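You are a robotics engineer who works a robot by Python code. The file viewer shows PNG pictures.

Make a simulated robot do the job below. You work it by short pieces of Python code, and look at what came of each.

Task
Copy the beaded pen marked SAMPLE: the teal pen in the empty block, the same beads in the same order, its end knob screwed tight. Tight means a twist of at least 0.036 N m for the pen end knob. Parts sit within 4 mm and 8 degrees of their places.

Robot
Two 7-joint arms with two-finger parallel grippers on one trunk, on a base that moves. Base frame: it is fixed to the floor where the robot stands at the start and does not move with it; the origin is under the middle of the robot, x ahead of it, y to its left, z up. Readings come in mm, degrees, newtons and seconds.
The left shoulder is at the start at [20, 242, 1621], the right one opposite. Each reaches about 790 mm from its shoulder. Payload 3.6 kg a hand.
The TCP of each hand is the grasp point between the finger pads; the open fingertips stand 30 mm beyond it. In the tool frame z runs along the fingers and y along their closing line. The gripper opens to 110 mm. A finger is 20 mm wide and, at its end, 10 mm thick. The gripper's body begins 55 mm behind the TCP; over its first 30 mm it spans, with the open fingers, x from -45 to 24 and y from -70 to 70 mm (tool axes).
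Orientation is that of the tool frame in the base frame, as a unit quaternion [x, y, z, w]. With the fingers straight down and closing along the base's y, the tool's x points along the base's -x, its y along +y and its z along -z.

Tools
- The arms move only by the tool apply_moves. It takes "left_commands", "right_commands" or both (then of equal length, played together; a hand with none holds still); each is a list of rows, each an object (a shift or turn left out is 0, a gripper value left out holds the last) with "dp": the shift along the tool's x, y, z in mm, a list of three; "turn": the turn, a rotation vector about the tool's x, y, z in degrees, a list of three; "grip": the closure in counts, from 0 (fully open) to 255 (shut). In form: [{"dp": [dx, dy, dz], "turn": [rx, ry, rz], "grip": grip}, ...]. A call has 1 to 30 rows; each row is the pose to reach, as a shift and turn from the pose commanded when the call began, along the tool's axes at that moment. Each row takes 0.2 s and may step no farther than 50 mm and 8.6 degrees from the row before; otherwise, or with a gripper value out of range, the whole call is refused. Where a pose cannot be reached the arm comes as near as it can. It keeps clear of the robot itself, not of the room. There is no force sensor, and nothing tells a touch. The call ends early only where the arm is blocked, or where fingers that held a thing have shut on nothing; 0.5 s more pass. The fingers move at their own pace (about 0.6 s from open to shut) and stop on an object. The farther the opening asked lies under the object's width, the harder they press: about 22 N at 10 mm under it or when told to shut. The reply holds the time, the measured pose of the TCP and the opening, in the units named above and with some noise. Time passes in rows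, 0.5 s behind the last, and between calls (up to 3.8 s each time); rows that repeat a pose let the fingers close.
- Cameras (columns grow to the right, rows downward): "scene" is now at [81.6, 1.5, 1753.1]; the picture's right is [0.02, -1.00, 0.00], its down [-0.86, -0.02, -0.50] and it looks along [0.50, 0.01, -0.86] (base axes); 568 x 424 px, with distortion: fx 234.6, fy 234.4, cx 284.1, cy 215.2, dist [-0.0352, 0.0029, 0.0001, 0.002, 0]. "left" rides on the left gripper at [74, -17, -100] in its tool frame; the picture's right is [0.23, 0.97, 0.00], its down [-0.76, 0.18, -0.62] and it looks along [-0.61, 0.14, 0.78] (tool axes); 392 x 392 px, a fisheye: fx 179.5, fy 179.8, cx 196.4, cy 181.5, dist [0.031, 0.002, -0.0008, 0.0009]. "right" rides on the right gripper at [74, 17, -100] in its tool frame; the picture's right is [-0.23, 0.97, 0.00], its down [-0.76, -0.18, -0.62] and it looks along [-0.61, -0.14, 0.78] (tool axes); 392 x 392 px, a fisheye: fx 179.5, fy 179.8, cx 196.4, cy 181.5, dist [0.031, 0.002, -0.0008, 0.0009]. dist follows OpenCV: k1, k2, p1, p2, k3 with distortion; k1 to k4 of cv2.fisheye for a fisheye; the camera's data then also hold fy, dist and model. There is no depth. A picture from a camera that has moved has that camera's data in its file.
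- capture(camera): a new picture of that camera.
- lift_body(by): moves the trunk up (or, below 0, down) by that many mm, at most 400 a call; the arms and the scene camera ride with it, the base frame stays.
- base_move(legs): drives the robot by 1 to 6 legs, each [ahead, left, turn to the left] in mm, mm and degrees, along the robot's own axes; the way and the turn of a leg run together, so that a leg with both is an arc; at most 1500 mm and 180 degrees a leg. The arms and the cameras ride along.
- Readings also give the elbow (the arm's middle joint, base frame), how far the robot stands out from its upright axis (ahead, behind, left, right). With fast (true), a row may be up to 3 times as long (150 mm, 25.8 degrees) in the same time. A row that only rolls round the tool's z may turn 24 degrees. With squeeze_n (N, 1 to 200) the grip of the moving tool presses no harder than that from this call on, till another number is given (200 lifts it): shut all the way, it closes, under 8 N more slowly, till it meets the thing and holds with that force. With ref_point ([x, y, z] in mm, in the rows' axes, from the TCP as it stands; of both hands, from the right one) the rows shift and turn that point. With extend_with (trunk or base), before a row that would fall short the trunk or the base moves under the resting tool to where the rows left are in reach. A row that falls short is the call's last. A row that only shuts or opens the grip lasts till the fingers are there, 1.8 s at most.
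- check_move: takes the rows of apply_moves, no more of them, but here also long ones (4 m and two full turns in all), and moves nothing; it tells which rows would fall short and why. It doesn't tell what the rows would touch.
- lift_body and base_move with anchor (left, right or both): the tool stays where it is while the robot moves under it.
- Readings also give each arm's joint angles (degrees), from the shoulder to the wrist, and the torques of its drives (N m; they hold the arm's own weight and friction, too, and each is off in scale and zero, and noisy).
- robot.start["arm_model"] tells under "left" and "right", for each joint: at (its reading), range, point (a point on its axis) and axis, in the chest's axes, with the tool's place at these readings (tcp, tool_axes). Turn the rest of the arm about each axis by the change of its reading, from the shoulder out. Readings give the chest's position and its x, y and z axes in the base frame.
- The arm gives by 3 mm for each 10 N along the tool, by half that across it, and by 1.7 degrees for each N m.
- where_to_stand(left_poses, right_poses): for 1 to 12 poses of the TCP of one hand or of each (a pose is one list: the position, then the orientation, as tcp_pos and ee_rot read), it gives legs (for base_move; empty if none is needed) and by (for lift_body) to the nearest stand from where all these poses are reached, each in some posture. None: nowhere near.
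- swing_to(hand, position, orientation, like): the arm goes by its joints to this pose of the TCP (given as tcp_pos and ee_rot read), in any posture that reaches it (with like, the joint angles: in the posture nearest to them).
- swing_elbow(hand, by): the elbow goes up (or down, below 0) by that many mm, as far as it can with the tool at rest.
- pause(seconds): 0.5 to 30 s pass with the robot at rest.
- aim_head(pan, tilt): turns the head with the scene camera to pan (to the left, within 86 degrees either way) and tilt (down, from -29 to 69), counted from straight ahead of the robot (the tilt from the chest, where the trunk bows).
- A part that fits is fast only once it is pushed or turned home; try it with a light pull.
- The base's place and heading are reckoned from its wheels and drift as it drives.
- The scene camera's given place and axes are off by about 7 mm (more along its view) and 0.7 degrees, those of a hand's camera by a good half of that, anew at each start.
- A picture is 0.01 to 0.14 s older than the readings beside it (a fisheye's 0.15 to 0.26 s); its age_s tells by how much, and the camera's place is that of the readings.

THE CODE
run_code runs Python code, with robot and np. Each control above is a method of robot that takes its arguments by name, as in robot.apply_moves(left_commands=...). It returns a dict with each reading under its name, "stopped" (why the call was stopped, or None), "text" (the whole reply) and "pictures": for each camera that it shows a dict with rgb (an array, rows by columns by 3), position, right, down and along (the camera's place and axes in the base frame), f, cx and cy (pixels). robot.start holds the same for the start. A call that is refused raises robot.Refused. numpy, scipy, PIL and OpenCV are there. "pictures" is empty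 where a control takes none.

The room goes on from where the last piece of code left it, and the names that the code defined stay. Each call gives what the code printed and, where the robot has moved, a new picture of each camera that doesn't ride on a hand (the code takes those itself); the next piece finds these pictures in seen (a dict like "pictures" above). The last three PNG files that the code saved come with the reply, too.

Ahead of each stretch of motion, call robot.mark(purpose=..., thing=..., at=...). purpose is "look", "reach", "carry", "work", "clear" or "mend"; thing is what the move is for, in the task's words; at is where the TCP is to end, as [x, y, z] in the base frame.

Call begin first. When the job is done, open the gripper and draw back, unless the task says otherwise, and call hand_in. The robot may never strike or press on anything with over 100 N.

Request:
begin()

```text
The code runs in /workdir/runs/start0.
t: 0.0
left_tcp_pos: [319.0, 435.9, 1157.9]
left_ee_rot: [0.0, 1.0, 0.0, 0.0]
left_grip_width: 110.2
left_joint angles: [-2.3, 22.7, 14.2, 95.1, 64.5, -121.2, 30.5]
left_joint torques: [7.27, 7.14, 1.81, 6.27, -0.04, -0.06, 0.03]
left_elbow: [38.1, 369.2, 1335.0]
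right_tcp_pos: [366.8, -188.8, 1139.0]
right_ee_rot: [0.0, 1.0, 0.0, 0.0]
right_grip_width: 110.1
right_joint angles: [5.8, -0.8, -8.9, 93.0, 42.6, -122.7, 51.4]
right_joint torques: [6.98, -0.9, -0.15, 7.07, -0.14, 0.07, 0.14]
right_elbow: [81.3, -229.9, 1312.3]
trunk travel left (down, up): [-734.0, 29.0]
robot x, y, heading: [-0.7, -0.5, 0.1]
stands out: [425.0, 270.0, 506.0, 296.0]
chest position: [-0.2, -0.6, 1620.7]
chest axes: [[1.0, 0.0, -0.0004], [0.0, 1.0, -0.0001], [0.0004, 0.0001, 1.0]]
head pan, tilt: [1.1, 59.7]
at 0 s; pictures: scene
```

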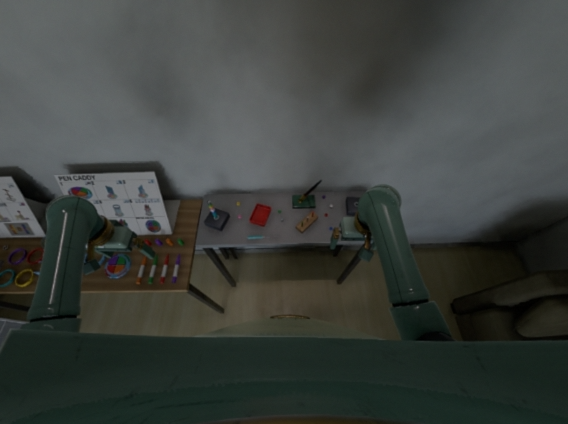

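```python
from PIL import Image
import cv2, json
print(robot.start.keys())
print({k:v for k,v in robot.start.items() if k not in('pictures','text')})
s=robot.capture(camera='scene'); p=s['pictures']['scene']
print({k:v for k,v in p.items() if k!='rgb'})
def up(rgb,box,sc,name,gain=1.0):
    x0,y0,x1,y1=box
    im=rgb[y0:y1,x0:x1].astype(np.float32)*gain
    im=cv2.resize(np.clip(im,0,255).astype(np.uint8),None,fx=sc,fy=sc,interpolation=cv2.INTER_CUBIC)
    Image.fromarray(im).save(name)
up(p['rgb'],(185,165,395,270),6,'a.png',1.6)
l=robot.capture(camera='left')['pictures']['left']; r=robot.capture(camera='right')['pictures']['right']
print({k:v for k,v in r.items() if k!='rgb'})
up(l['rgb'],(0,0,392,392),2,'l.png');up(r['rgb'],(0,0,392,392),2,'r.png')
```

```text
dict_keys(['stopped', 'text', 't', 'left_tcp_pos', 'left_ee_rot', 'left_grip_width', 'left_joint angles', 'left_joint torques', 'left_elbow', 'right_tcp_pos', 'right_ee_rot', 'right_grip_width', 'right_joint angles', 'right_joint torques', 'right_elbow', 'trunk travel left (down, up)', 'robot x, y, heading', 'stands out', 'chest position', 'chest axes', 'head pan, tilt', 'pictures', 'arm_model'])
{'stopped': None, 't': 0.0, 'left_tcp_pos': [319.0, 435.9, 1157.9], 'left_ee_rot': [0.0, 1.0, 0.0, 0.0], 'left_grip_width': 110.2, 'left_joint angles': [-2.3, 22.7, 14.2, 95.1, 64.5, -121.2, 30.5], 'left_joint torques': [7.27, 7.14, 1.81, 6.27, -0.04, -0.06, 0.03], 'left_elbow': [38.1, 369.2, 1335.0], 'right_tcp_pos': [366.8, -188.8, 1139.0], 'right_ee_rot': [0.0, 1.0, 0.0, 0.0], 'right_grip_width': 110.1, 'right_joint angles': [5.8, -0.8, -8.9, 93.0, 42.6, -122.7, 51.4], 'right_joint torques': [6.98, -0.9, -0.15, 7.07, -0.14, 0.07, 0.14], 'right_elbow': [81.3, -229.9, 1312.3], 'trunk travel left (down, up)': [-734.0,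 29.0], 'robot x, y, heading': [-0.7, -0.5, 0.1], 'stands out': [425.0, 270.0, 506.0, 296.0], 'chest position': [-0.2, -0.6, 1620.7], 'chest axes': [[1.0, 0.0, -0.0004], [0.0, 1.0, -0.0001], [0.0004, 0.0001, 1.0]], 'head pan, tilt': [1.1, 59.7], 'arm_model': {'left': {'at': [-2.26, 22.74, 14.16, 95.09, 64.46, -121.22, 30.54], 'range': [[-66.0, 170.0], [-23.0, 147.0], [-147.0, 147.0], [2.0, 144.0], [-164.0, 164.0], [-164.0, 164.0], [-172.0, 172.0]], 'point': [[19.6, 173.5, 0.3], [19.6, 241.5, 0.3], [16.2, 277.7, -86.0], [36.7, 368.8, -285.6], [127.7, 398.1, -299.5], [318.1, 435.4, -272.5], [318.0, 435.4, -327.5]], 'axis': [[0.0, -1.0, -0.0001], [0.9992, 0.0, -0.0392], [0.0362, -0.3867, 0.9215], [0.2296, -0.8942, -0.3843], [-0.972, -0.1903, -0.138], [-0.4396, -0.7457, 0.5007], [0.0005, 0.0004, 1.0]], 'slides': [False, False, False, False, False, False, False], 'tcp': [318.0, 435.3, -462.5], 'tool_axes': [[-1.0, -0.0001, 0.0005], [-0.0001, 1.0, -0.0004], [-0.0005, -0.0004, -1.0]]}, 'right': {'at': [5.85, -0.82, -8.92, 93.02, 42.58, -122.69, 51.43], 'range': [[-66.0, 170.0], [-23.0, 147.0], [-147.0, 147.0], [2.0, 144.0], [-164.0, 164.0], [-164.0, 164.0], [-172.0, 172.0]], 'point': [[19.6, -173.9, 0.2], [19.6, -241.9, 0.2], [29.2, -240.5, -92.9], [80.1, -232.9, -307.1], [174.5, -218.0, -321.6], [365.6, -187.9, -291.2], [365.6, -187.9, -346.2]], 'axis': [[0.0, -1.0, -0.0001], [-0.9948, 0.0, -0.1021], [0.1021, 0.0144, -0.9947], [0.1556, -0.9878, 0.0017], [0.9758, 0.154, 0.1553], [0.6773, -0.5397, -0.5], [0.0005, 0.0003, -1.0]], 'slides': [False, False, False, False, False, False, False], 'tcp': [365.7, -187.8, -481.2], 'tool_axes': [[-1.0, -0.0001, -0.0005], [-0.0001, 1.0, 0.0003], [0.0005, 0.0003, -1.0]]}}}
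{'position': array([8.1600e+01, 1.5000e+00, 1.7531e+03]), 'right': array([ 1.870e-02, -9.998e-01,  1.000e-04]), 'down': array([-0.8635, -0.0162, -0.5041]), 'along': array([ 0.504 ,  0.0094, -0.8636]), 'f': 234.6, 'cx': 284.1, 'cy': 215.2, 'fy': 234.4, 'dist': array([-0.0352,  0.0029,  0.0001,  0.002 ,  0.    ]), 'model': 'radial', 'age_s': 0.051}
{'position': array([ 291.7, -171.9, 1239. ]), 'right': array([2.287e-01, 9.735e-01, 6.000e-04]), 'down': array([ 0.7619, -0.1793,  0.6223]), 'along': array([ 0.606 , -0.1419, -0.7827]), 'f': 179.5, 'cx': 196.4, 'cy': 181.5, 'fy': 179.8, 'dist': array([ 0.031 ,  0.002 , -0.0008,  0.0009]), 'model': 'fisheye', 'age_s': 0.174}
at 0 s; pictures: a.png, l.png, r.png
```

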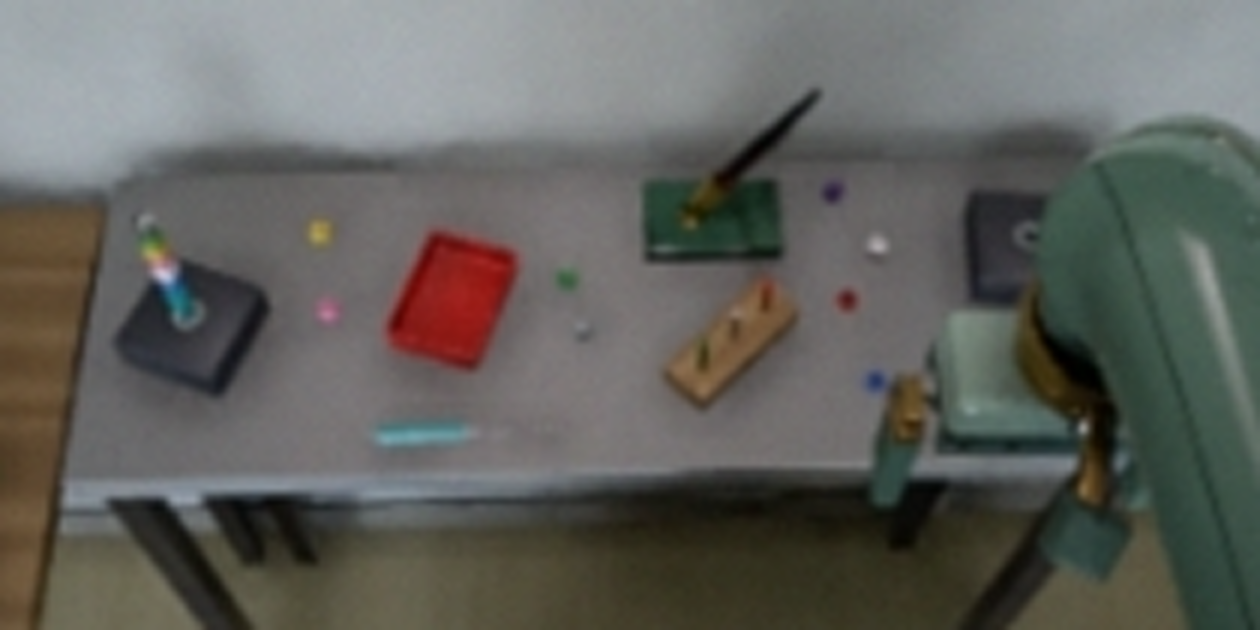

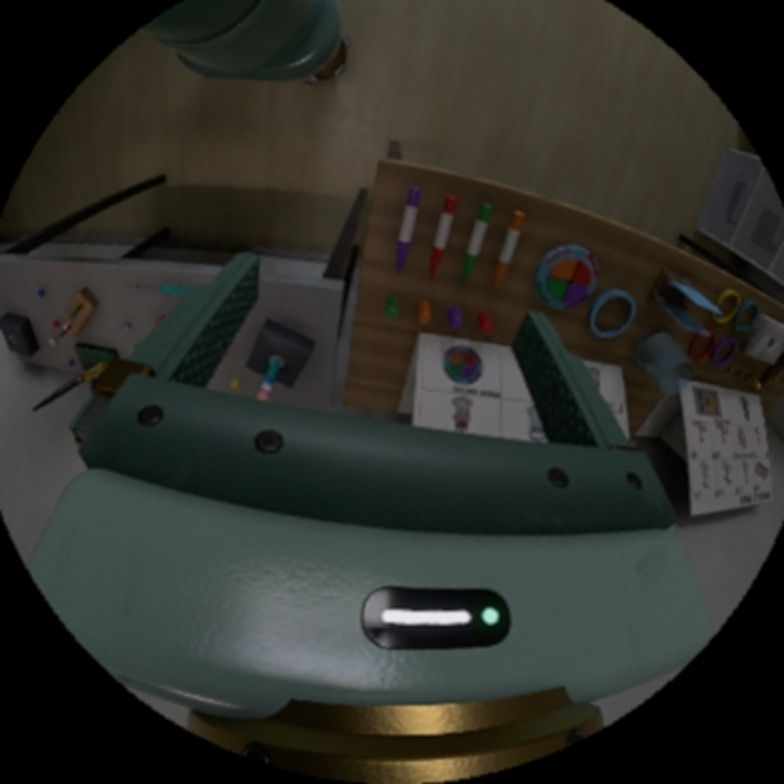

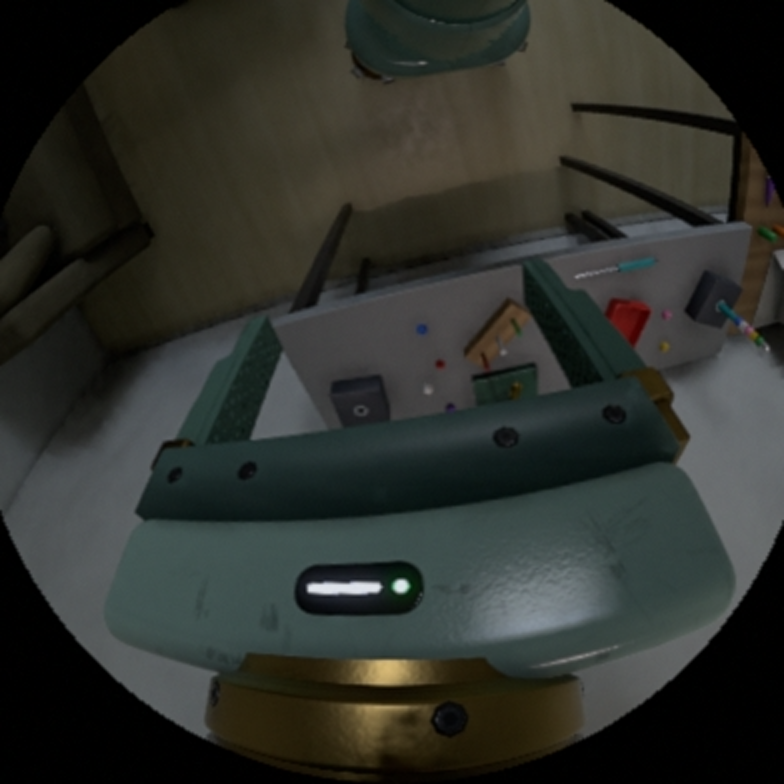

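```python
from scipy.spatial.transform import Rotation as Rot
def cap(cam,n=1):
    ps=[robot.capture(camera=cam)['pictures'][cam] for _ in range(n)]
    p=dict(ps[-1]); p['rgb']=np.mean([q['rgb'].astype(np.float32) for q in ps],0)
    for k in('position','right','down','along'): p[k]=np.mean([q[k] for q in ps],0)
    return p
def Km(p): return np.array([[p['f'],0,p['cx']],[0,p['fy'],p['cy']],[0,0,1.]])
def Rm(p): return np.array([p['right'],p['down'],p['along']]).T
def ray(p,uv):
    a=np.array(uv,float).reshape(-1,1,2)
    if p['model']=='fisheye': n=cv2.fisheye.undistortPoints(a,Km(p),np.array(p['dist'],float))
    else: n=cv2.undistortPoints(a,Km(p),np.array(p['dist'],float))
    n=n.reshape(-1,2); d=np.c_[n,np.ones(len(n))]@Rm(p).T
    d/=np.linalg.norm(d,axis=1)[:,None]
    return d[0] if len(d)==1 else d
def proj(p,X):
    X=np.array(X,float).reshape(-1,3); c=(X-p['position'])@Rm(p)
    if p['model']=='fisheye':
        r=np.hypot(c[:,0],c[:,1]); th=np.arctan2(r,c[:,2]); k=p['dist']
        td=th*(1+k[0]*th**2+k[1]*th**4+k[2]*th**6+k[3]*th**8)
        s=td/np.maximum(r,1e-9)
        uv=np.c_[p['f']*c[:,0]*s+p['cx'],p['fy']*c[:,1]*s+p['cy']]
    else:
        uv=cv2.projectPoints(c.reshape(-1,1,3),np.zeros(3),np.zeros(3),Km(p),np.array(p['dist'],float))[0].reshape(-1,2)
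    return uv[0] if len(uv)==1 else uv
def onz(p,uv,z):
    d=ray(p,uv); return p['position']+d*(z-p['position'][2])/d[2]
def tri(obs):
    A=np.zeros((3,3));b=np.zeros(3)
    for p,uv in obs:
        d=ray(p,uv);M=np.eye(3)-np.outer(d,d);A+=M;b+=M@p['position']
    X=np.linalg.solve(A,b)
    return X,[np.round(proj(p,X)-uv,1) for p,uv in obs]
def zoom(p,box,sc,name,gain=1.0,step=10,pts=None,gamma=1.0):
    x0,y0,x1,y1=box
    im=np.clip(255*(np.clip(p['rgb'][y0:y1,x0:x1]*gain/255.,0,1))**gamma,0,255).astype(np.uint8)
    im=cv2.resize(im,None,fx=sc,fy=sc,interpolation=cv2.INTER_CUBIC)
    for x in range((x0//step+1)*step,x1,step):
        X=int((x-x0+.5)*sc); cv2.line(im,(X,0),(X,8),(255,255,0),1); cv2.putText(im,str(x),(X-12,20),0,0.38,(255,255,0),1)
    for y in range((y0//step+1)*step,y1,step):
        Y=int((y-y0+.5)*sc); cv2.line(im,(0,Y),(8,Y),(255,255,0),1); cv2.putText(im,str(y),(10,Y+4),0,0.38,(255,255,0),1)
    if pts is not None:
        for u,v in np.array(pts).reshape(-1,2):
            cv2.drawMarker(im,(int((u-x0+.5)*sc),int((v-y0+.5)*sc)),(255,0,255),cv2.MARKER_CROSS,7,1)
    Image.fromarray(im).save(name)
np.set_printoptions(precision=2,suppress=True)
S0=cap('scene',10);R0=cap('right',10);L0=cap('left',10)
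zoom(S0,(190,175,370,255),8,'a.png',1.7)
zoom(R0,(130,100,392,230),6,'r.png',1.7)
zoom(L0,(0,115,190,220),7,'l.png',1.9)
```

```text
at 0 s; pictures: a.png, r.png, l.png
```

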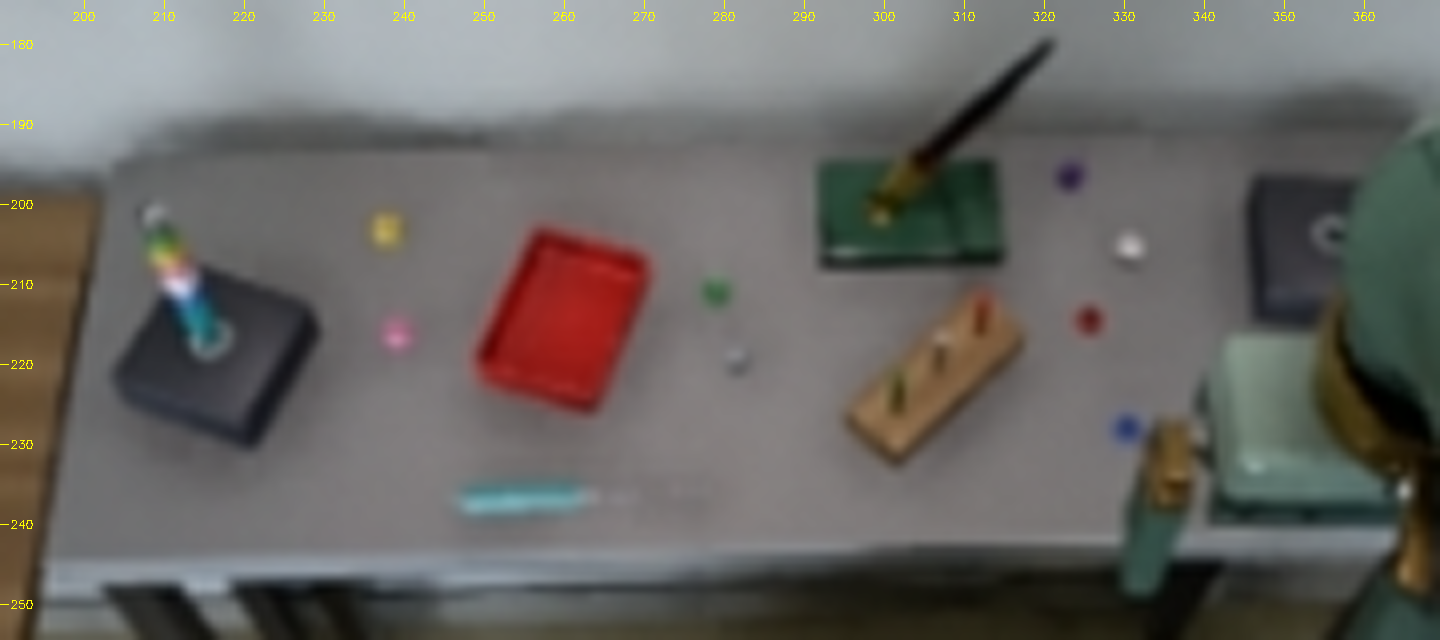

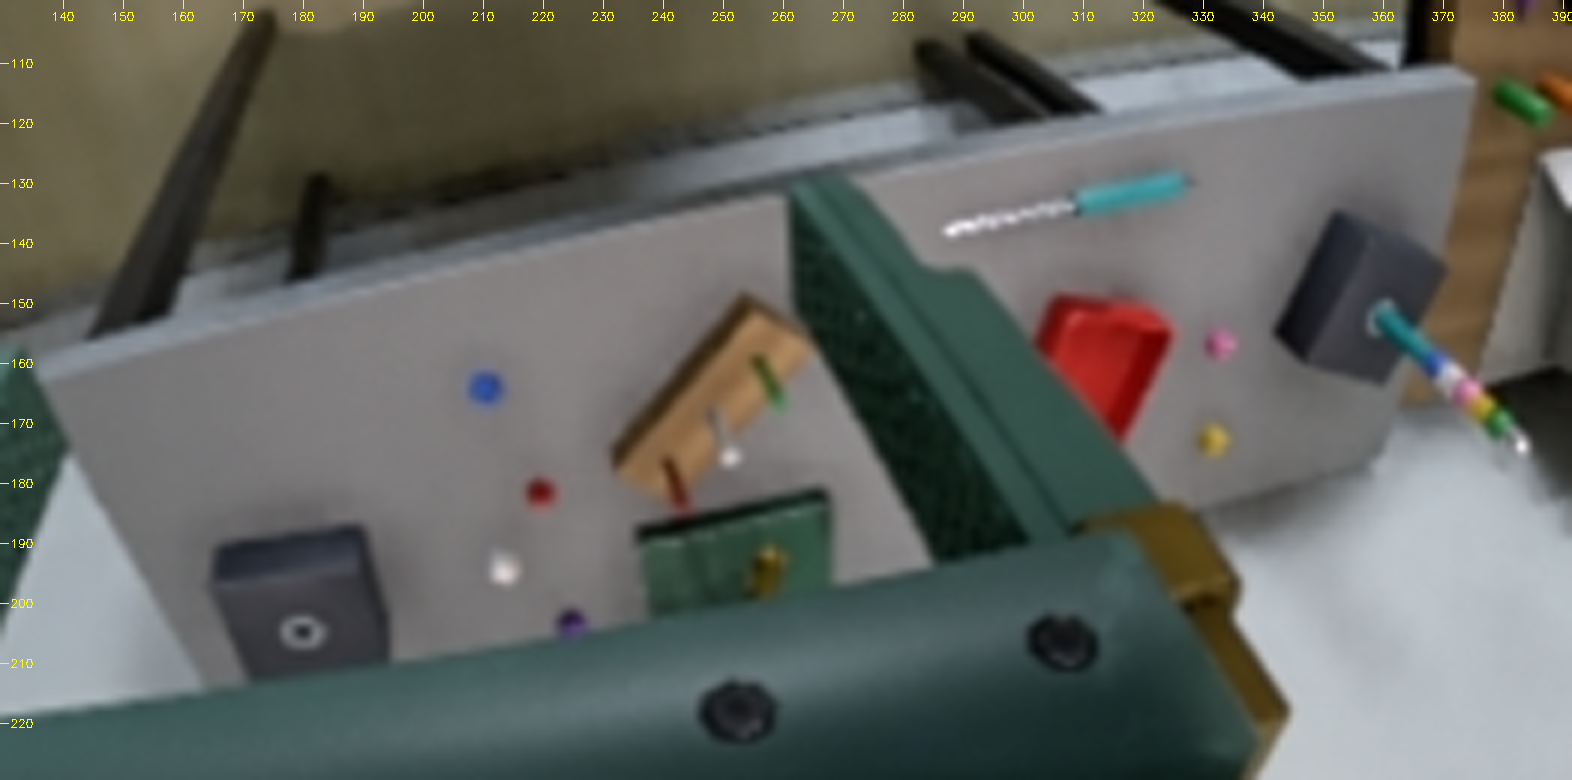

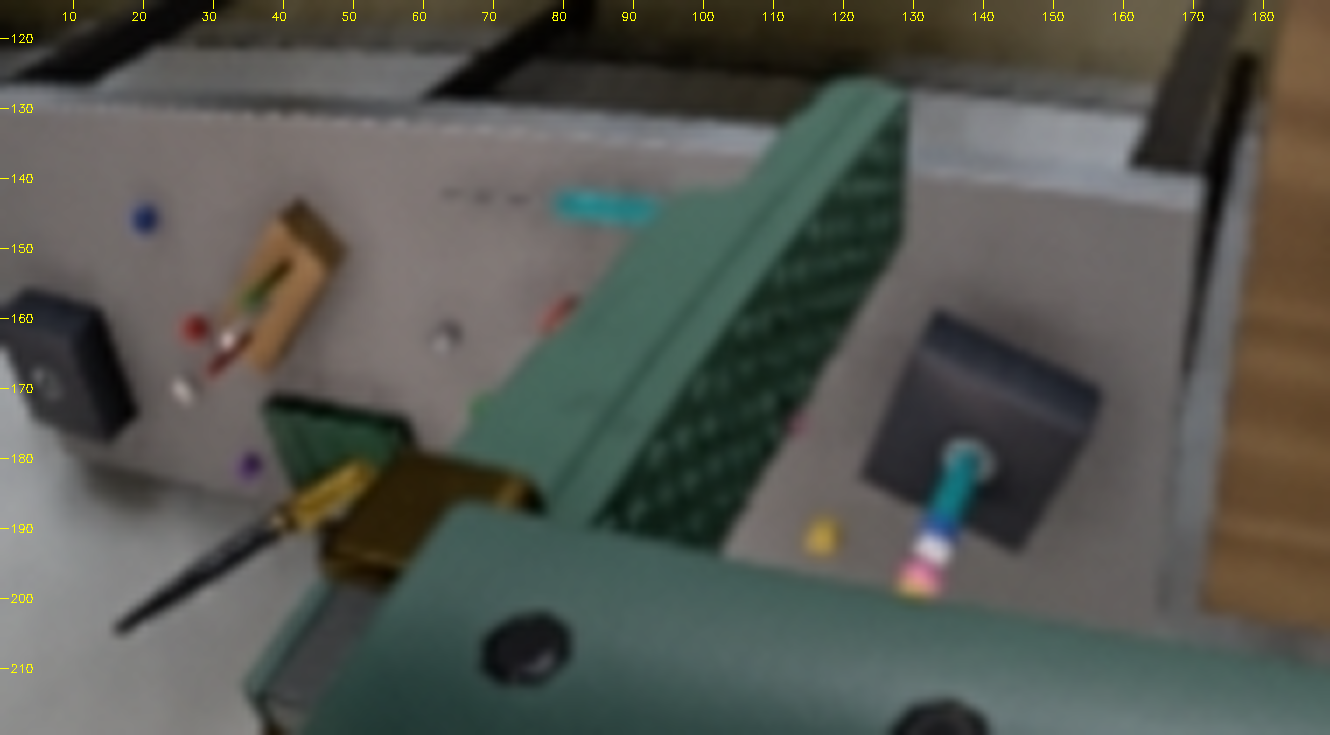

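```python
O={'blue':[(S0,(330.5,228)),(R0,(210.4,164.2)),(L0,(20.3,145.8))],
'red':[(S0,(325.7,214.5)),(R0,(219.5,181.5)),(L0,(27.5,161.4))],
'white':[(S0,(330.7,205.4)),(R0,(213.5,194.3)),(L0,(25.8,170.2))],
'purple':[(S0,(323.2,196.5)),(R0,(224.8,203.5)),(L0,(35.3,181))],
'pink':[(S0,(239.1,216.4)),(R0,(333,156.8))],
'yellow':[(S0,(237.8,203.3)),(R0,(331.7,172.7)),(L0,(116.8,191.2))],
'knob':[(S0,(281.6,219.6)),(L0,(63.2,162.6))],
'green':[(S0,(279,211)),(L0,(69,173))],
'hole':[(S0,(356.2,203.8)),(R0,(180,204.8)),(L0,(6,169))],
'shole':[(S0,(215.5,216.7)),(R0,(360,152.5)),(L0,(137.7,180.3))],
'sknob':[(S0,(208.8,201.3)),(R0,(383,173.3))],
'pen0':[(S0,(247,237.2)),(R0,(327,130.2))],
'pen1':[(S0,(262.7,236.3)),(R0,(309,133.3)),(L0,(79,143.4))],
'deskpen':[(S0,(321.2,179.5)),(L0,(16,204.8))],
'pinw':[(S0,(307.1,216.7)),(R0,(251.2,175.6)),(L0,(32,163))],
}
P={}
for k,o in O.items():
    X,e=tri(o);P[k]=X;print(k,X,e)
zoom(R0,(350,140,392,182),20,'r.png',1.7,step=5)
zoom(R0,(280,120,335,148),20,'l.png',1.7,step=5)
```

```text
blue [ 577.51 -198.26  802.98] [array([-0.5, -1. ]), array([-0.4,  0.4]), array([-0.1, -1.4])]
red [ 647.6  -181.72  803.25] [array([-0.4, -0.8]), array([-0.2,  0.6]), array([-0.1, -1.3])]
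white [ 694.43 -208.8   807.46] [array([-0.3, -0.4]), array([-0.1,  0.9]), array([ 0. , -1.2])]
purple [ 750.53 -177.4   802.15] [array([-0.3, -0.6]), array([-0. ,  0.5]), array([-0.1, -1.1])]
pink [630.77 222.94 799.47] [array([ 0.2, -0.6]), array([ 0.1, -0.8])]
yellow [700.04 233.58 806.47] [array([ 0.7, -0.6]), array([0.8, 0.2]), array([ 0.5, -1.1])]
knob [614.1   24.09 808.83] [array([-0.3, -1. ]), array([-0.1, -1.3])]
green [660.94  37.46 805.89] [array([-0.2, -0.7]), array([-0.1, -1. ])]
hole [ 690.43 -322.04  833.33] [array([-0.7, -0.7]), array([-0.5,  0.7]), array([-0. , -1.2])]
shole [607.7  318.63 835.82] [array([ 0.9, -0.8]), array([ 0.8, -0.4]), array([ 0.7, -0.8])]
sknob [612.32 322.77 949.01] [array([ 0. , -0.1]), array([ 0. , -0.2])]
pen0 [524.86 175.17 800.84] [array([ 0.1, -0.9]), array([-0. , -1.3])]
pen1 [528.13 105.65 806.56] [array([-0.1, -0.9]), array([ 0. , -0.1]), array([-0. , -1.2])]
deskpen [ 725.83 -144.3   964.42] [array([-0.3, -0.7]), array([-0.2, -0.9])]
pinw [604.71 -90.06 854.72] [array([-0.1, -0.9]), array([0.2, 0.3]), array([-0. , -1.4])]
at 0 s; pictures: r.png, l.png
```

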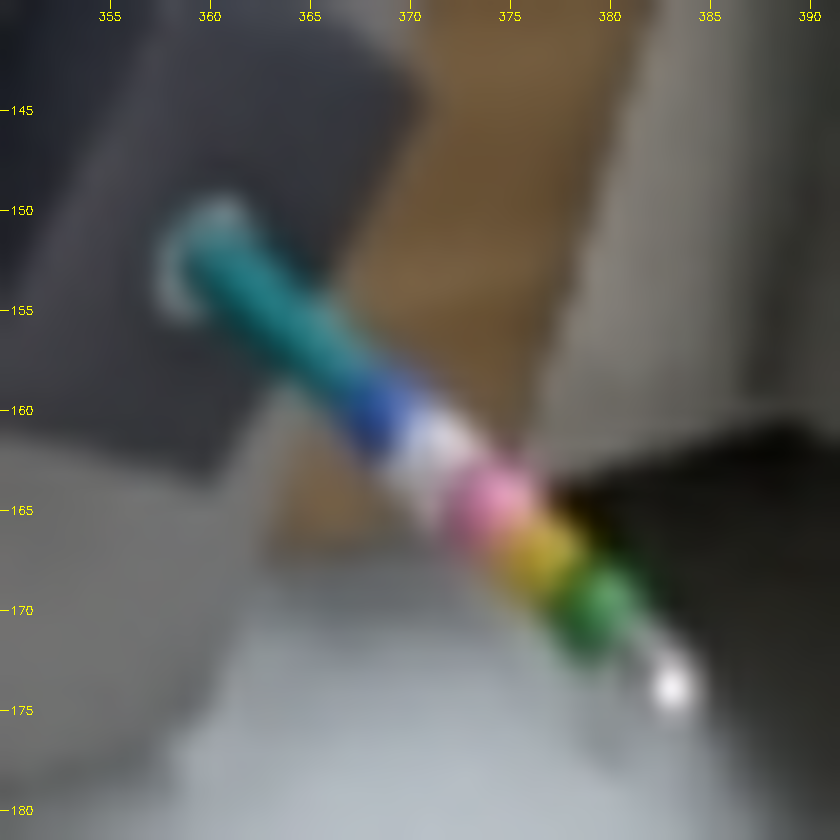

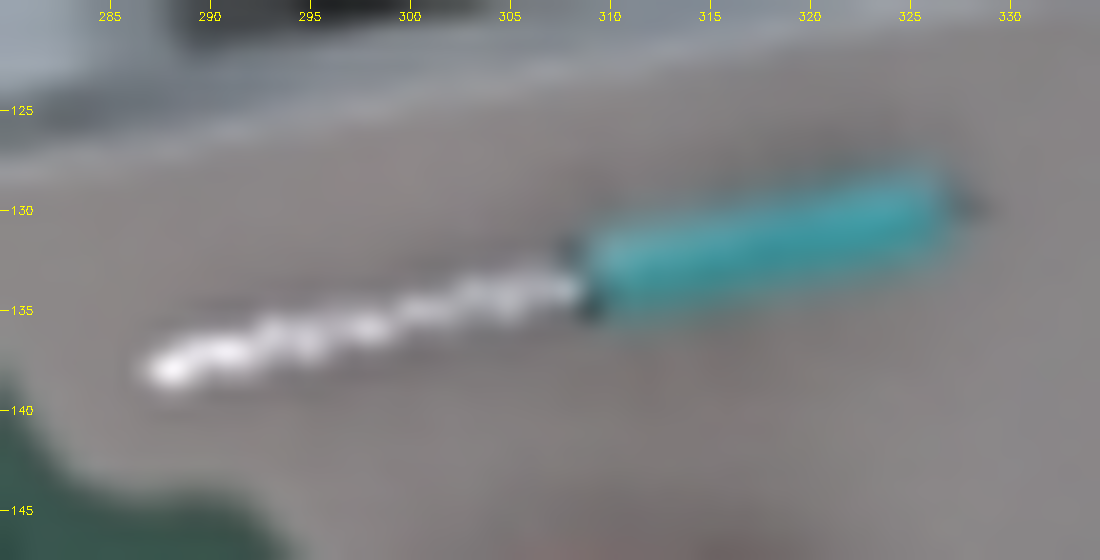

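```python
R00=np.diag([-1.,1,-1])
def ori(psi,t,roll=0): return Rot.from_euler('z',psi,degrees=True).as_matrix()@Rot.from_euler('y',-t,degrees=True).as_matrix()@R00@Rot.from_euler('z',roll,degrees=True).as_matrix()
def pose(p,R): return [float(v) for v in p]+[float(v) for v in Rot.from_matrix(R).as_quat()]
LP=[pose([527,110,828],ori(-88,-40)),pose([675,-315,875],ori(-20,50)),pose([700,234,832],ori(0,0)),pose([690,-322,980],ori(0,0)),pose([577,-198,832],ori(0,0))]
RP=[pose([690,-340,860],ori(-110,-65))]
print(robot.where_to_stand(left_poses=LP,right_poses=RP)['text'])
print(robot.where_to_stand(left_poses=LP)['text'])
LP2=[pose([527,110,828],ori(-88,-40)),pose([675,-315,875],ori(-20,50)),pose([690,234,832],ori(20,25)),pose([680,-322,980],ori(-20,25)),pose([570,-198,832],ori(-20,25))]
print(robot.where_to_stand(left_poses=LP2)['text'])
zoom(S0,(150,160,450,350),4,'a.png',2,step=20)
zoom(R0,(60,0,392,260),4,'r.png',2,step=20)
zoom(L0,(0,0,332,260),4,'l.png',2,step=20)
```

```text
legs: [[300.0, -150.0, 0.0], [0.0, 0.0, -15.0]]
by: -400.0
legs: [[225.0, -225.0, 0.0], [0.0, 0.0, -15.0]]
by: -400.0
legs: [[225.0, -150.0, 0.0]]
by: -500.0
at 0 s; pictures: scene, a.png, r.png, l.png
```

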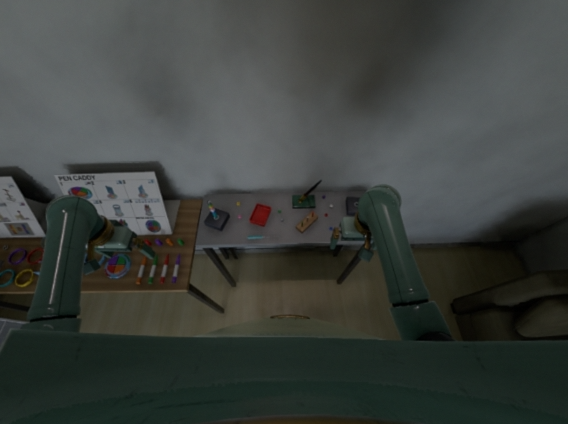

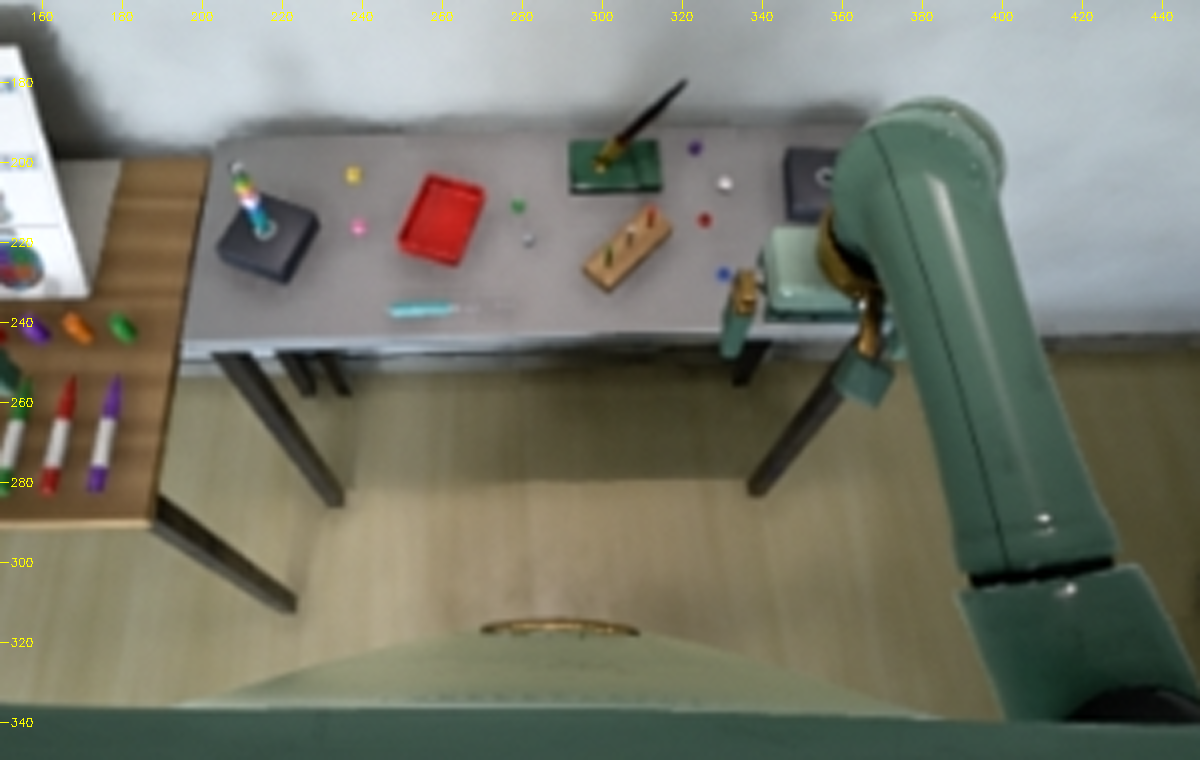

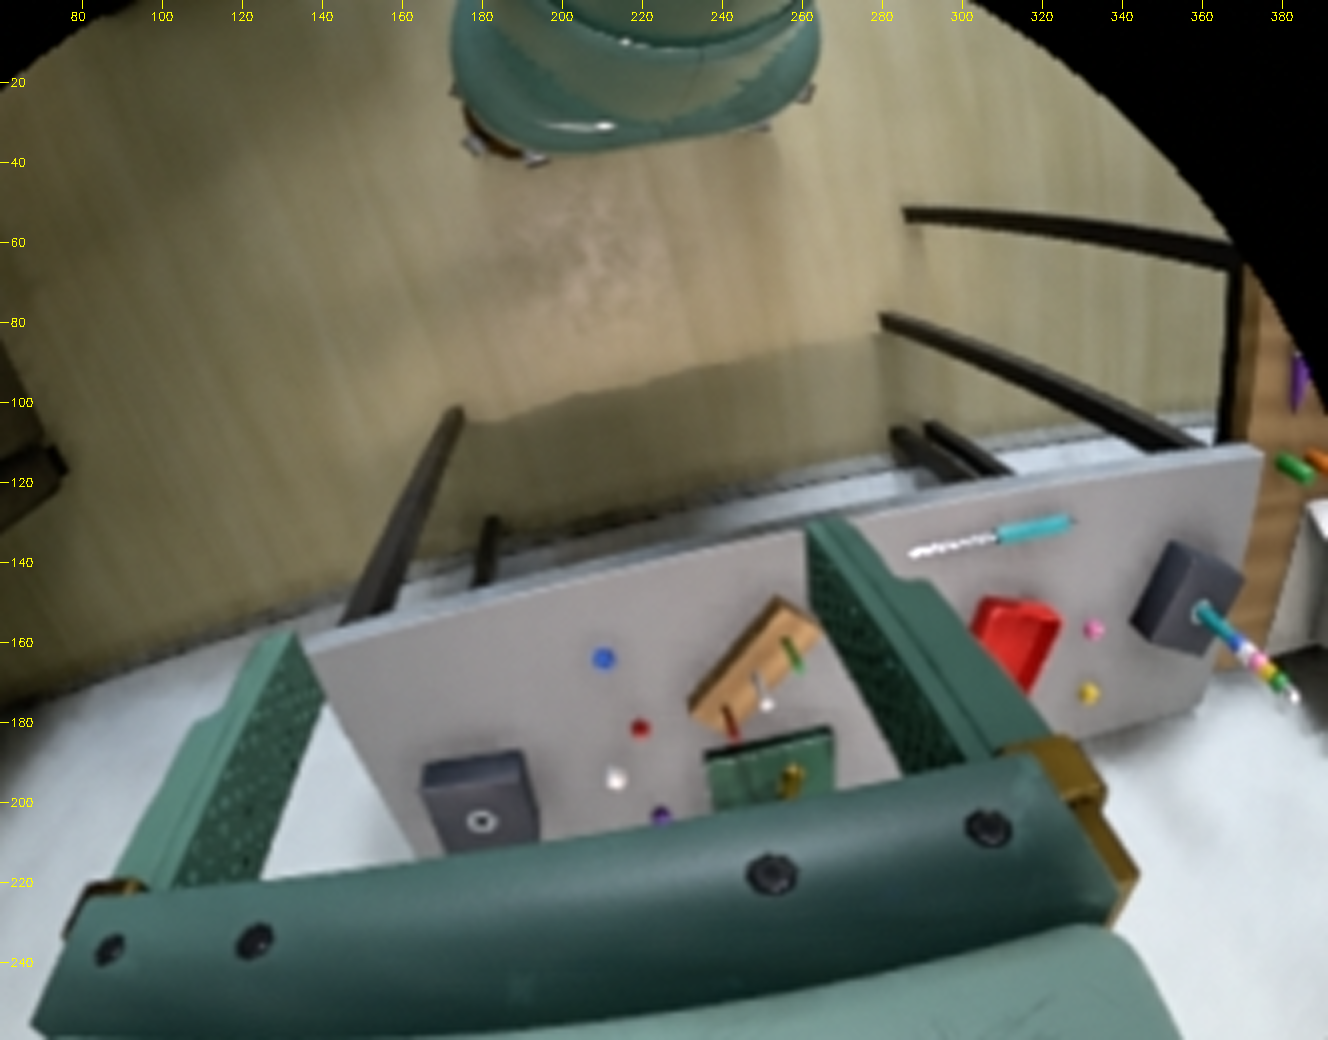

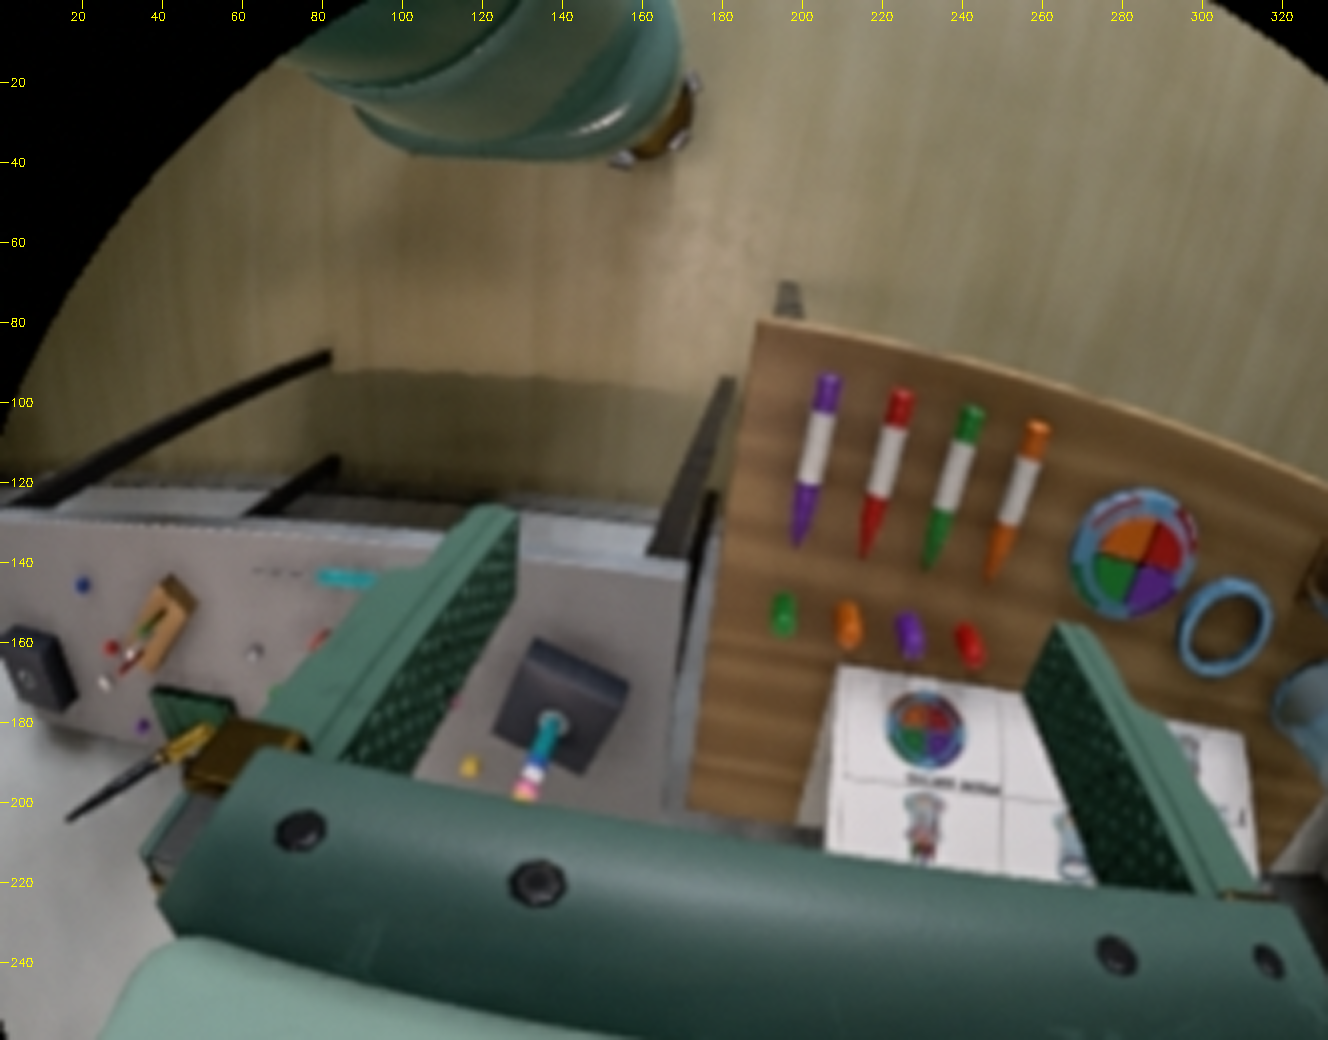

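```python
print('legs',onz(S0,(338.7,283.3),0),onz(R0,(174,101.5),0),onz(L0,(82,88.5),0),onz(S0,(233.5,286),0),onz(S0,(221.5,312),0))
print('table',onz(R0,(135.5,162),798),onz(R0,(375,114),798),onz(S0,(204,195),798),onz(S0,(340,191),798),'wall',onz(S0,(430,245),0))
print('chair',onz(S0,(453,305),0),onz(R0,(76,116),0),tri([(S0,(453,305)),(R0,(76,116))]))
from scipy.optimize import least_squares
AM=robot.start['arm_model']
def fk(h,q,allp=False):
    m=AM[h];R=np.eye(3);t=np.zeros(3);pts=[]
    for i in range(7):
        p=np.array(m['point'][i]);a=np.array(m['axis'][i]);a=a/np.linalg.norm(a)
        pts.append(R@p+t)
        Ri=cv2.Rodrigues(a*np.radians(q[i]-m['at'][i]))[0]
        t=R@(p-Ri@p)+t;R=R@Ri
    P_=R@np.array(m['tcp'])+t;Rt=R@np.array(m['tool_axes']).T
    return (P_,Rt,np.array(pts)) if allp else (P_,Rt)
def ik(h,p,R,cp,cR,q0,w=0.02):
    pc=cR.T@(np.array(p)-cp);Rc=cR.T@R;rg=np.array(AM[h]['range']);q0=np.clip(np.array(q0,float),rg[:,0]+3.1,rg[:,1]-3.1)
    def f(q):
        a,b=fk(h,q);return np.r_[a-pc,200*Rot.from_matrix(b@Rc.T).as_rotvec(),w*(q-q0)]
    r=least_squares(f,q0,bounds=(rg[:,0]+3,rg[:,1]-3),max_nfev=60)
    return r.x,np.linalg.norm(r.fun[:6])
def Rz(a): return Rot.from_euler('z',a,degrees=True).as_matrix()
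# finger tips in tool frame
def toolcam(h):
    s=1 if h=='right' else -1
    p=dict(R0 if h=='right' else L0)
    return p
for h,p,pts in (('left',L0,[((129,128),-55),((129,149),-55),((263.5,155),55),((255.5,172),55)]),('right',R0,[((261,131.5),55),((261.5,152),55),((133,158),-55),((141,175),-55)])):
    T=np.array(robot.start[h+'_tcp_pos'])
    for uv,y in pts:
        d=R00.T@ray(p,uv);o=np.array([74,17*(1 if h=='right' else -1),-100.])
        print(h,o+d*(y-o[1])/d[1])
    print(R00.T@(p['position']-T),(R00.T@Rm(p)).T.round(4).tolist())
rs=[robot.capture(camera='left') for _ in range(5)]
print(rs[0].keys())
for r in rs: print(r['text'][:300],r['pictures']['left']['position'],r['pictures']['left']['along'].tolist())
```

```text
legs [ 526.61 -395.12    0.  ] [ 536.14 -386.08    0.  ] [ 555.89 -386.55    0.  ] [491.36 383.64   0.  ] [308.46 446.37   0.  ]
table [ 518.82 -412.38  798.  ] [489.97 394.3  798.  ] [748.4  414.32 798.  ] [ 785.16 -266.11  798.  ] wall [  845.9  -1170.89     0.  ]
chair [  379.54 -1205.12     0.  ] [  385.51 -1175.99     0.  ] (array([  401.37, -1306.51,  -154.51]), [array([-0.4,  0.6]), array([-0.2,  0.6])])
left [ 18.04 -55.    20.64]
left [ -1.18 -55.    22.73]
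left [16.06 55.   27.53]
left [-1.81 55.   26.92]
[  72.3  -17.7 -100.5] [[0.2275, 0.9737, 0.0009], [-0.7615, 0.1785, -0.623], [-0.6069, 0.1412, 0.7822]]
right [11.69 55.   28.84]
right [-8.13 55.   30.06]
right [ 10.95 -55.    31.08]
right [ -7.74 -55.    30.49]
[  75.1   16.9 -100. ] [[-0.2287, 0.9735, -0.0006], [-0.7619, -0.1793, -0.6223], [-0.606, -0.1419, 0.7827]]
dict_keys(['stopped', 'text', 'taken', 'pictures'])
taken [ 246.7  418.2 1258.4] [0.6069, 0.1412, -0.7822]
taken [ 246.7  418.2 1258.4] [0.6069, 0.1412, -0.7822]
taken [ 246.7  418.2 1258.4] [0.6069, 0.1412, -0.7822]
taken [ 246.7  418.2 1258.4] [0.6069, 0.1412, -0.7822]
taken [ 246.7  418.2 1258.4] [0.6069, 0.1412, -0.7822]
at 0 s; pictures: none, as the robot has not moved
```

```python
for e in (2,10,20,30,40,50):
    q=np.array(AM['left']['at']);q[3]=e;pp=fk('left',q,True)[2];print(e,np.linalg.norm(pp[5]-pp[1]))
LT=[('pen',[527,110,828],ori(-88,-40)),('mid',[600,-100,1050],ori(-55,5)),('ins',[675,-315,875],ori(-20,50)),('blue',[577,-198,832],ori(-20,0)),('top',[690,-322,1000],ori(-20,0)),('white',[694,-209,832],ori(20,0)),('yel',[700,234,832],ori(0,0)),('knob',[614,24,832],ori(0,0))]
RT=[('mid',[600,-450,1000],ori(-50,-30)),('hold',[685,-340,865],ori(-105,-70)),('back',[675,-380,900],ori(-105,-70))]
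for bx,by,yaw,dz in [(225,-200,0,-400),(225,-200,-10,-400),(225,-230,-5,-450)]:
    cp=np.array([bx,by,1621+dz]);cR=Rz(yaw);print(bx,by,yaw,dz)
    for h,TT in(('left',LT),('right',RT)):
        q=AM[h]['at']
        for n,p_,R_ in TT:
            q,e=ik(h,p_,R_,cp,cR,q);pp=fk(h,q,True)[2];print('  ',h,n,q.round(0),round(e,1),round(np.linalg.norm(pp[5]-pp[1])),(cR@pp[3]+cp).round(0))
```

```text
2 600.9883904317635
10 602.8682612050485
20 601.0946029005173
30 594.7535761780788
40 583.8936781033196
50 568.5979912763167
225 -200 0 -400
   left pen [  -2.    8.  -16.  112.   36. -161.  -15.] 0.0 383 [263.  76. 910.]
   left mid [  69.   29.  -63.  116.  131. -138.   77.] 0.0 369 [ 516.  172. 1134.]
   left ins [ 56.   1. -94.  86.  30. -82. 103.] 0.0 480 [ 502.   18. 1044.]
   left blue [  61.   13.  -92.   93.   92. -100.   94.] 0.0 456 [ 516.   81. 1070.]
   left top [  80.  -18.  -78.   46.  111. -115.   80.] 0.0 576 [ 530.  -81. 1179.]
   left white [ 64.   1. -85.  59.  94. -96. 108.] 0.0 552 [ 526.   18. 1085.]
   left yel [ 56.  52. -72.  67. 101. -87.  39.] 0.0 533 [ 427.  271. 1111.]
   left knob [ 55.  46. -81. 103.  91. -95.  86.] 0.0 420 [ 441.  246. 1088.]
   right mid [119. -20. 143. 101. -93. -93.  23.] 0.1 428 [ 517. -352. 1348.]
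   right hold [  84.  -16.  144.   81.  -16. -120.   62.] 0.0 495 [ 546. -374. 1167.]
   right back [  90.  -12.  144.   87.  -19. -127.   63.] 0.0 475 [ 553. -395. 1196.]
225 -200 -10 -400
   left pen [  31.   55.  -72.  120.  107. -161.   57.] 0.1 352 [ 437.  250. 1051.]
   left mid [  66.   42.  -58.  125.  133. -138.   84.] 0.0 328 [ 550.  180. 1133.]
   left ins [ 54.  11. -91.  94.  31. -90. 111.] 0.0 451 [ 541.   21. 1039.]
   left blue [  59.   24.  -90.  102.   91. -101.  102.] 0.0 422 [ 554.   87. 1067.]
   left top [  80.   -1.  -80.   64.  115. -117.   93.] 0.0 539 [ 583.  -54. 1172.]
   left white [ 62.  16. -85.  74.  94. -97. 118.] 0.0 515 [ 567.   44. 1082.]
   left yel [ 51.  70. -75.  79. 103. -78.  41.] 0.0 501 [ 444.  294. 1143.]
   left knob [ 51.  60. -81. 112.  89. -89.  91.] 0.0 384 [ 473.  261. 1111.]
   right mid [  62.   38.  -58.   89.  147. -132.  138.] 0.0 469 [ 407. -652. 1113.]
   right hold [ 32.  21. -39.  68. 125. -71. 115.] 0.0 529 [ 359. -567.  980.]
   right back [ 32.  28. -37.  76. 129. -74. 120.] 0.0 510 [ 345. -602.  993.]
225 -230 -5 -450
   left pen [  47.   59.  -82.  124.  115. -161.   55.] 0.1 332 [ 426.  248. 1046.]
   left mid [  79.   42.  -63.  121.  141. -135.   78.] 0.0 345 [ 528.  176. 1135.]
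   left ins [ 59.  12. -89. 102.  38. -93. 108.] 0.0 424 [ 535.   24. 1011.]
   left blue [  67.   25.  -91.  107.   99. -104.  102.] 0.0 403 [ 545.   88. 1053.]
   left top [  87.   -2.  -81.   65.  124. -119.   92.] 0.0 538 [ 571.  -60. 1159.]
   left white [  70.   16.  -87.   78.  102. -100.  118.] 0.0 503 [ 559.   43. 1066.]
   left yel [ 61.  66. -76.  75. 108. -89.  39.] 0.0 512 [ 425.  270. 1103.]
   left knob [ 61.  60. -83. 113.  98. -95.  88.] 0.0 379 [ 446.  251. 1087.]
   right mid [  67.   44.  -59.   97.  153. -129.  147.] 0.0 440 [ 436. -689. 1091.]
   right hold [ 29.  29. -39.  85. 119. -63. 127.] 0.0 482 [ 370. -620.  936.]
   right back [ 29.  36. -36.  91. 124. -66. 131.] 0.0 462 [ 358. -654.  954.]
at 0 s; pictures: none, as the robot has not moved
```

```python
robot.mark(purpose='reach',thing='teal pen',at=[575,170,988])
r=robot.lift_body(by=-170);print(r['stopped'],r['left_tcp_pos'],r['right_tcp_pos'],r['chest position'],r['chest axes'])
if r['stopped'] is None:
    r=robot.lift_body(by=-230,anchor='both');print(r['text'])
ST=r
R1=cap('right',4);zoom(R1,(0,0,392,260),3,'r.png',2,step=20)
```

```text
None [319.2, 435.0, 988.8] [365.8, -186.9, 969.1] [4.1, -0.5, 1450.6] [[0.9999, 0.0, -0.0123], [0.0, 1.0, 0.0], [0.0123, 0.0, 0.9999]]
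t: 3.8
left_tcp_pos: [319.4, 435.2, 988.4]
left_ee_rot: [0.0, 1.0, 0.0, 0.001]
left_grip_width: 110.2
left_joint angles: [-5.4, 45.9, -2.0, 102.0, 80.7, -110.1, 45.6]
left_joint torques: [7.32, 8.71, 3.77, 4.81, -0.11, 0.02, -0.02]
left_elbow: [28.2, 465.0, 1197.8]
right_tcp_pos: [365.9, -186.9, 968.9]
right_ee_rot: [0.0, 1.0, 0.0, 0.0]
right_grip_width: 110.1
right_joint angles: [6.0, -4.6, -5.6, 100.5, 45.5, -134.0, 54.6]
right_joint torques: [7.21, -1.44, -1.14, 6.57, -0.22, 0.15, 0.1]
right_elbow: [80.2, -212.0, 1112.9]
right hand out of reach, approached as far as the arm can: row 1
trunk travel left (down, up): [-529.0, 234.0]
robot x, y, heading: [-0.7, -0.5, 0.1]
stands out: [425.0, 270.0, 536.0, 299.0]
chest position: [7.5, 0.1, 1416.0]
chest axes: [[0.9998, 0.0, -0.0195], [0.0, 1.0, -0.0001], [0.0195, 0.0001, 0.9998]]
head pan, tilt: [1.1, 59.7]
at 4 s; pictures: scene, r.png
```

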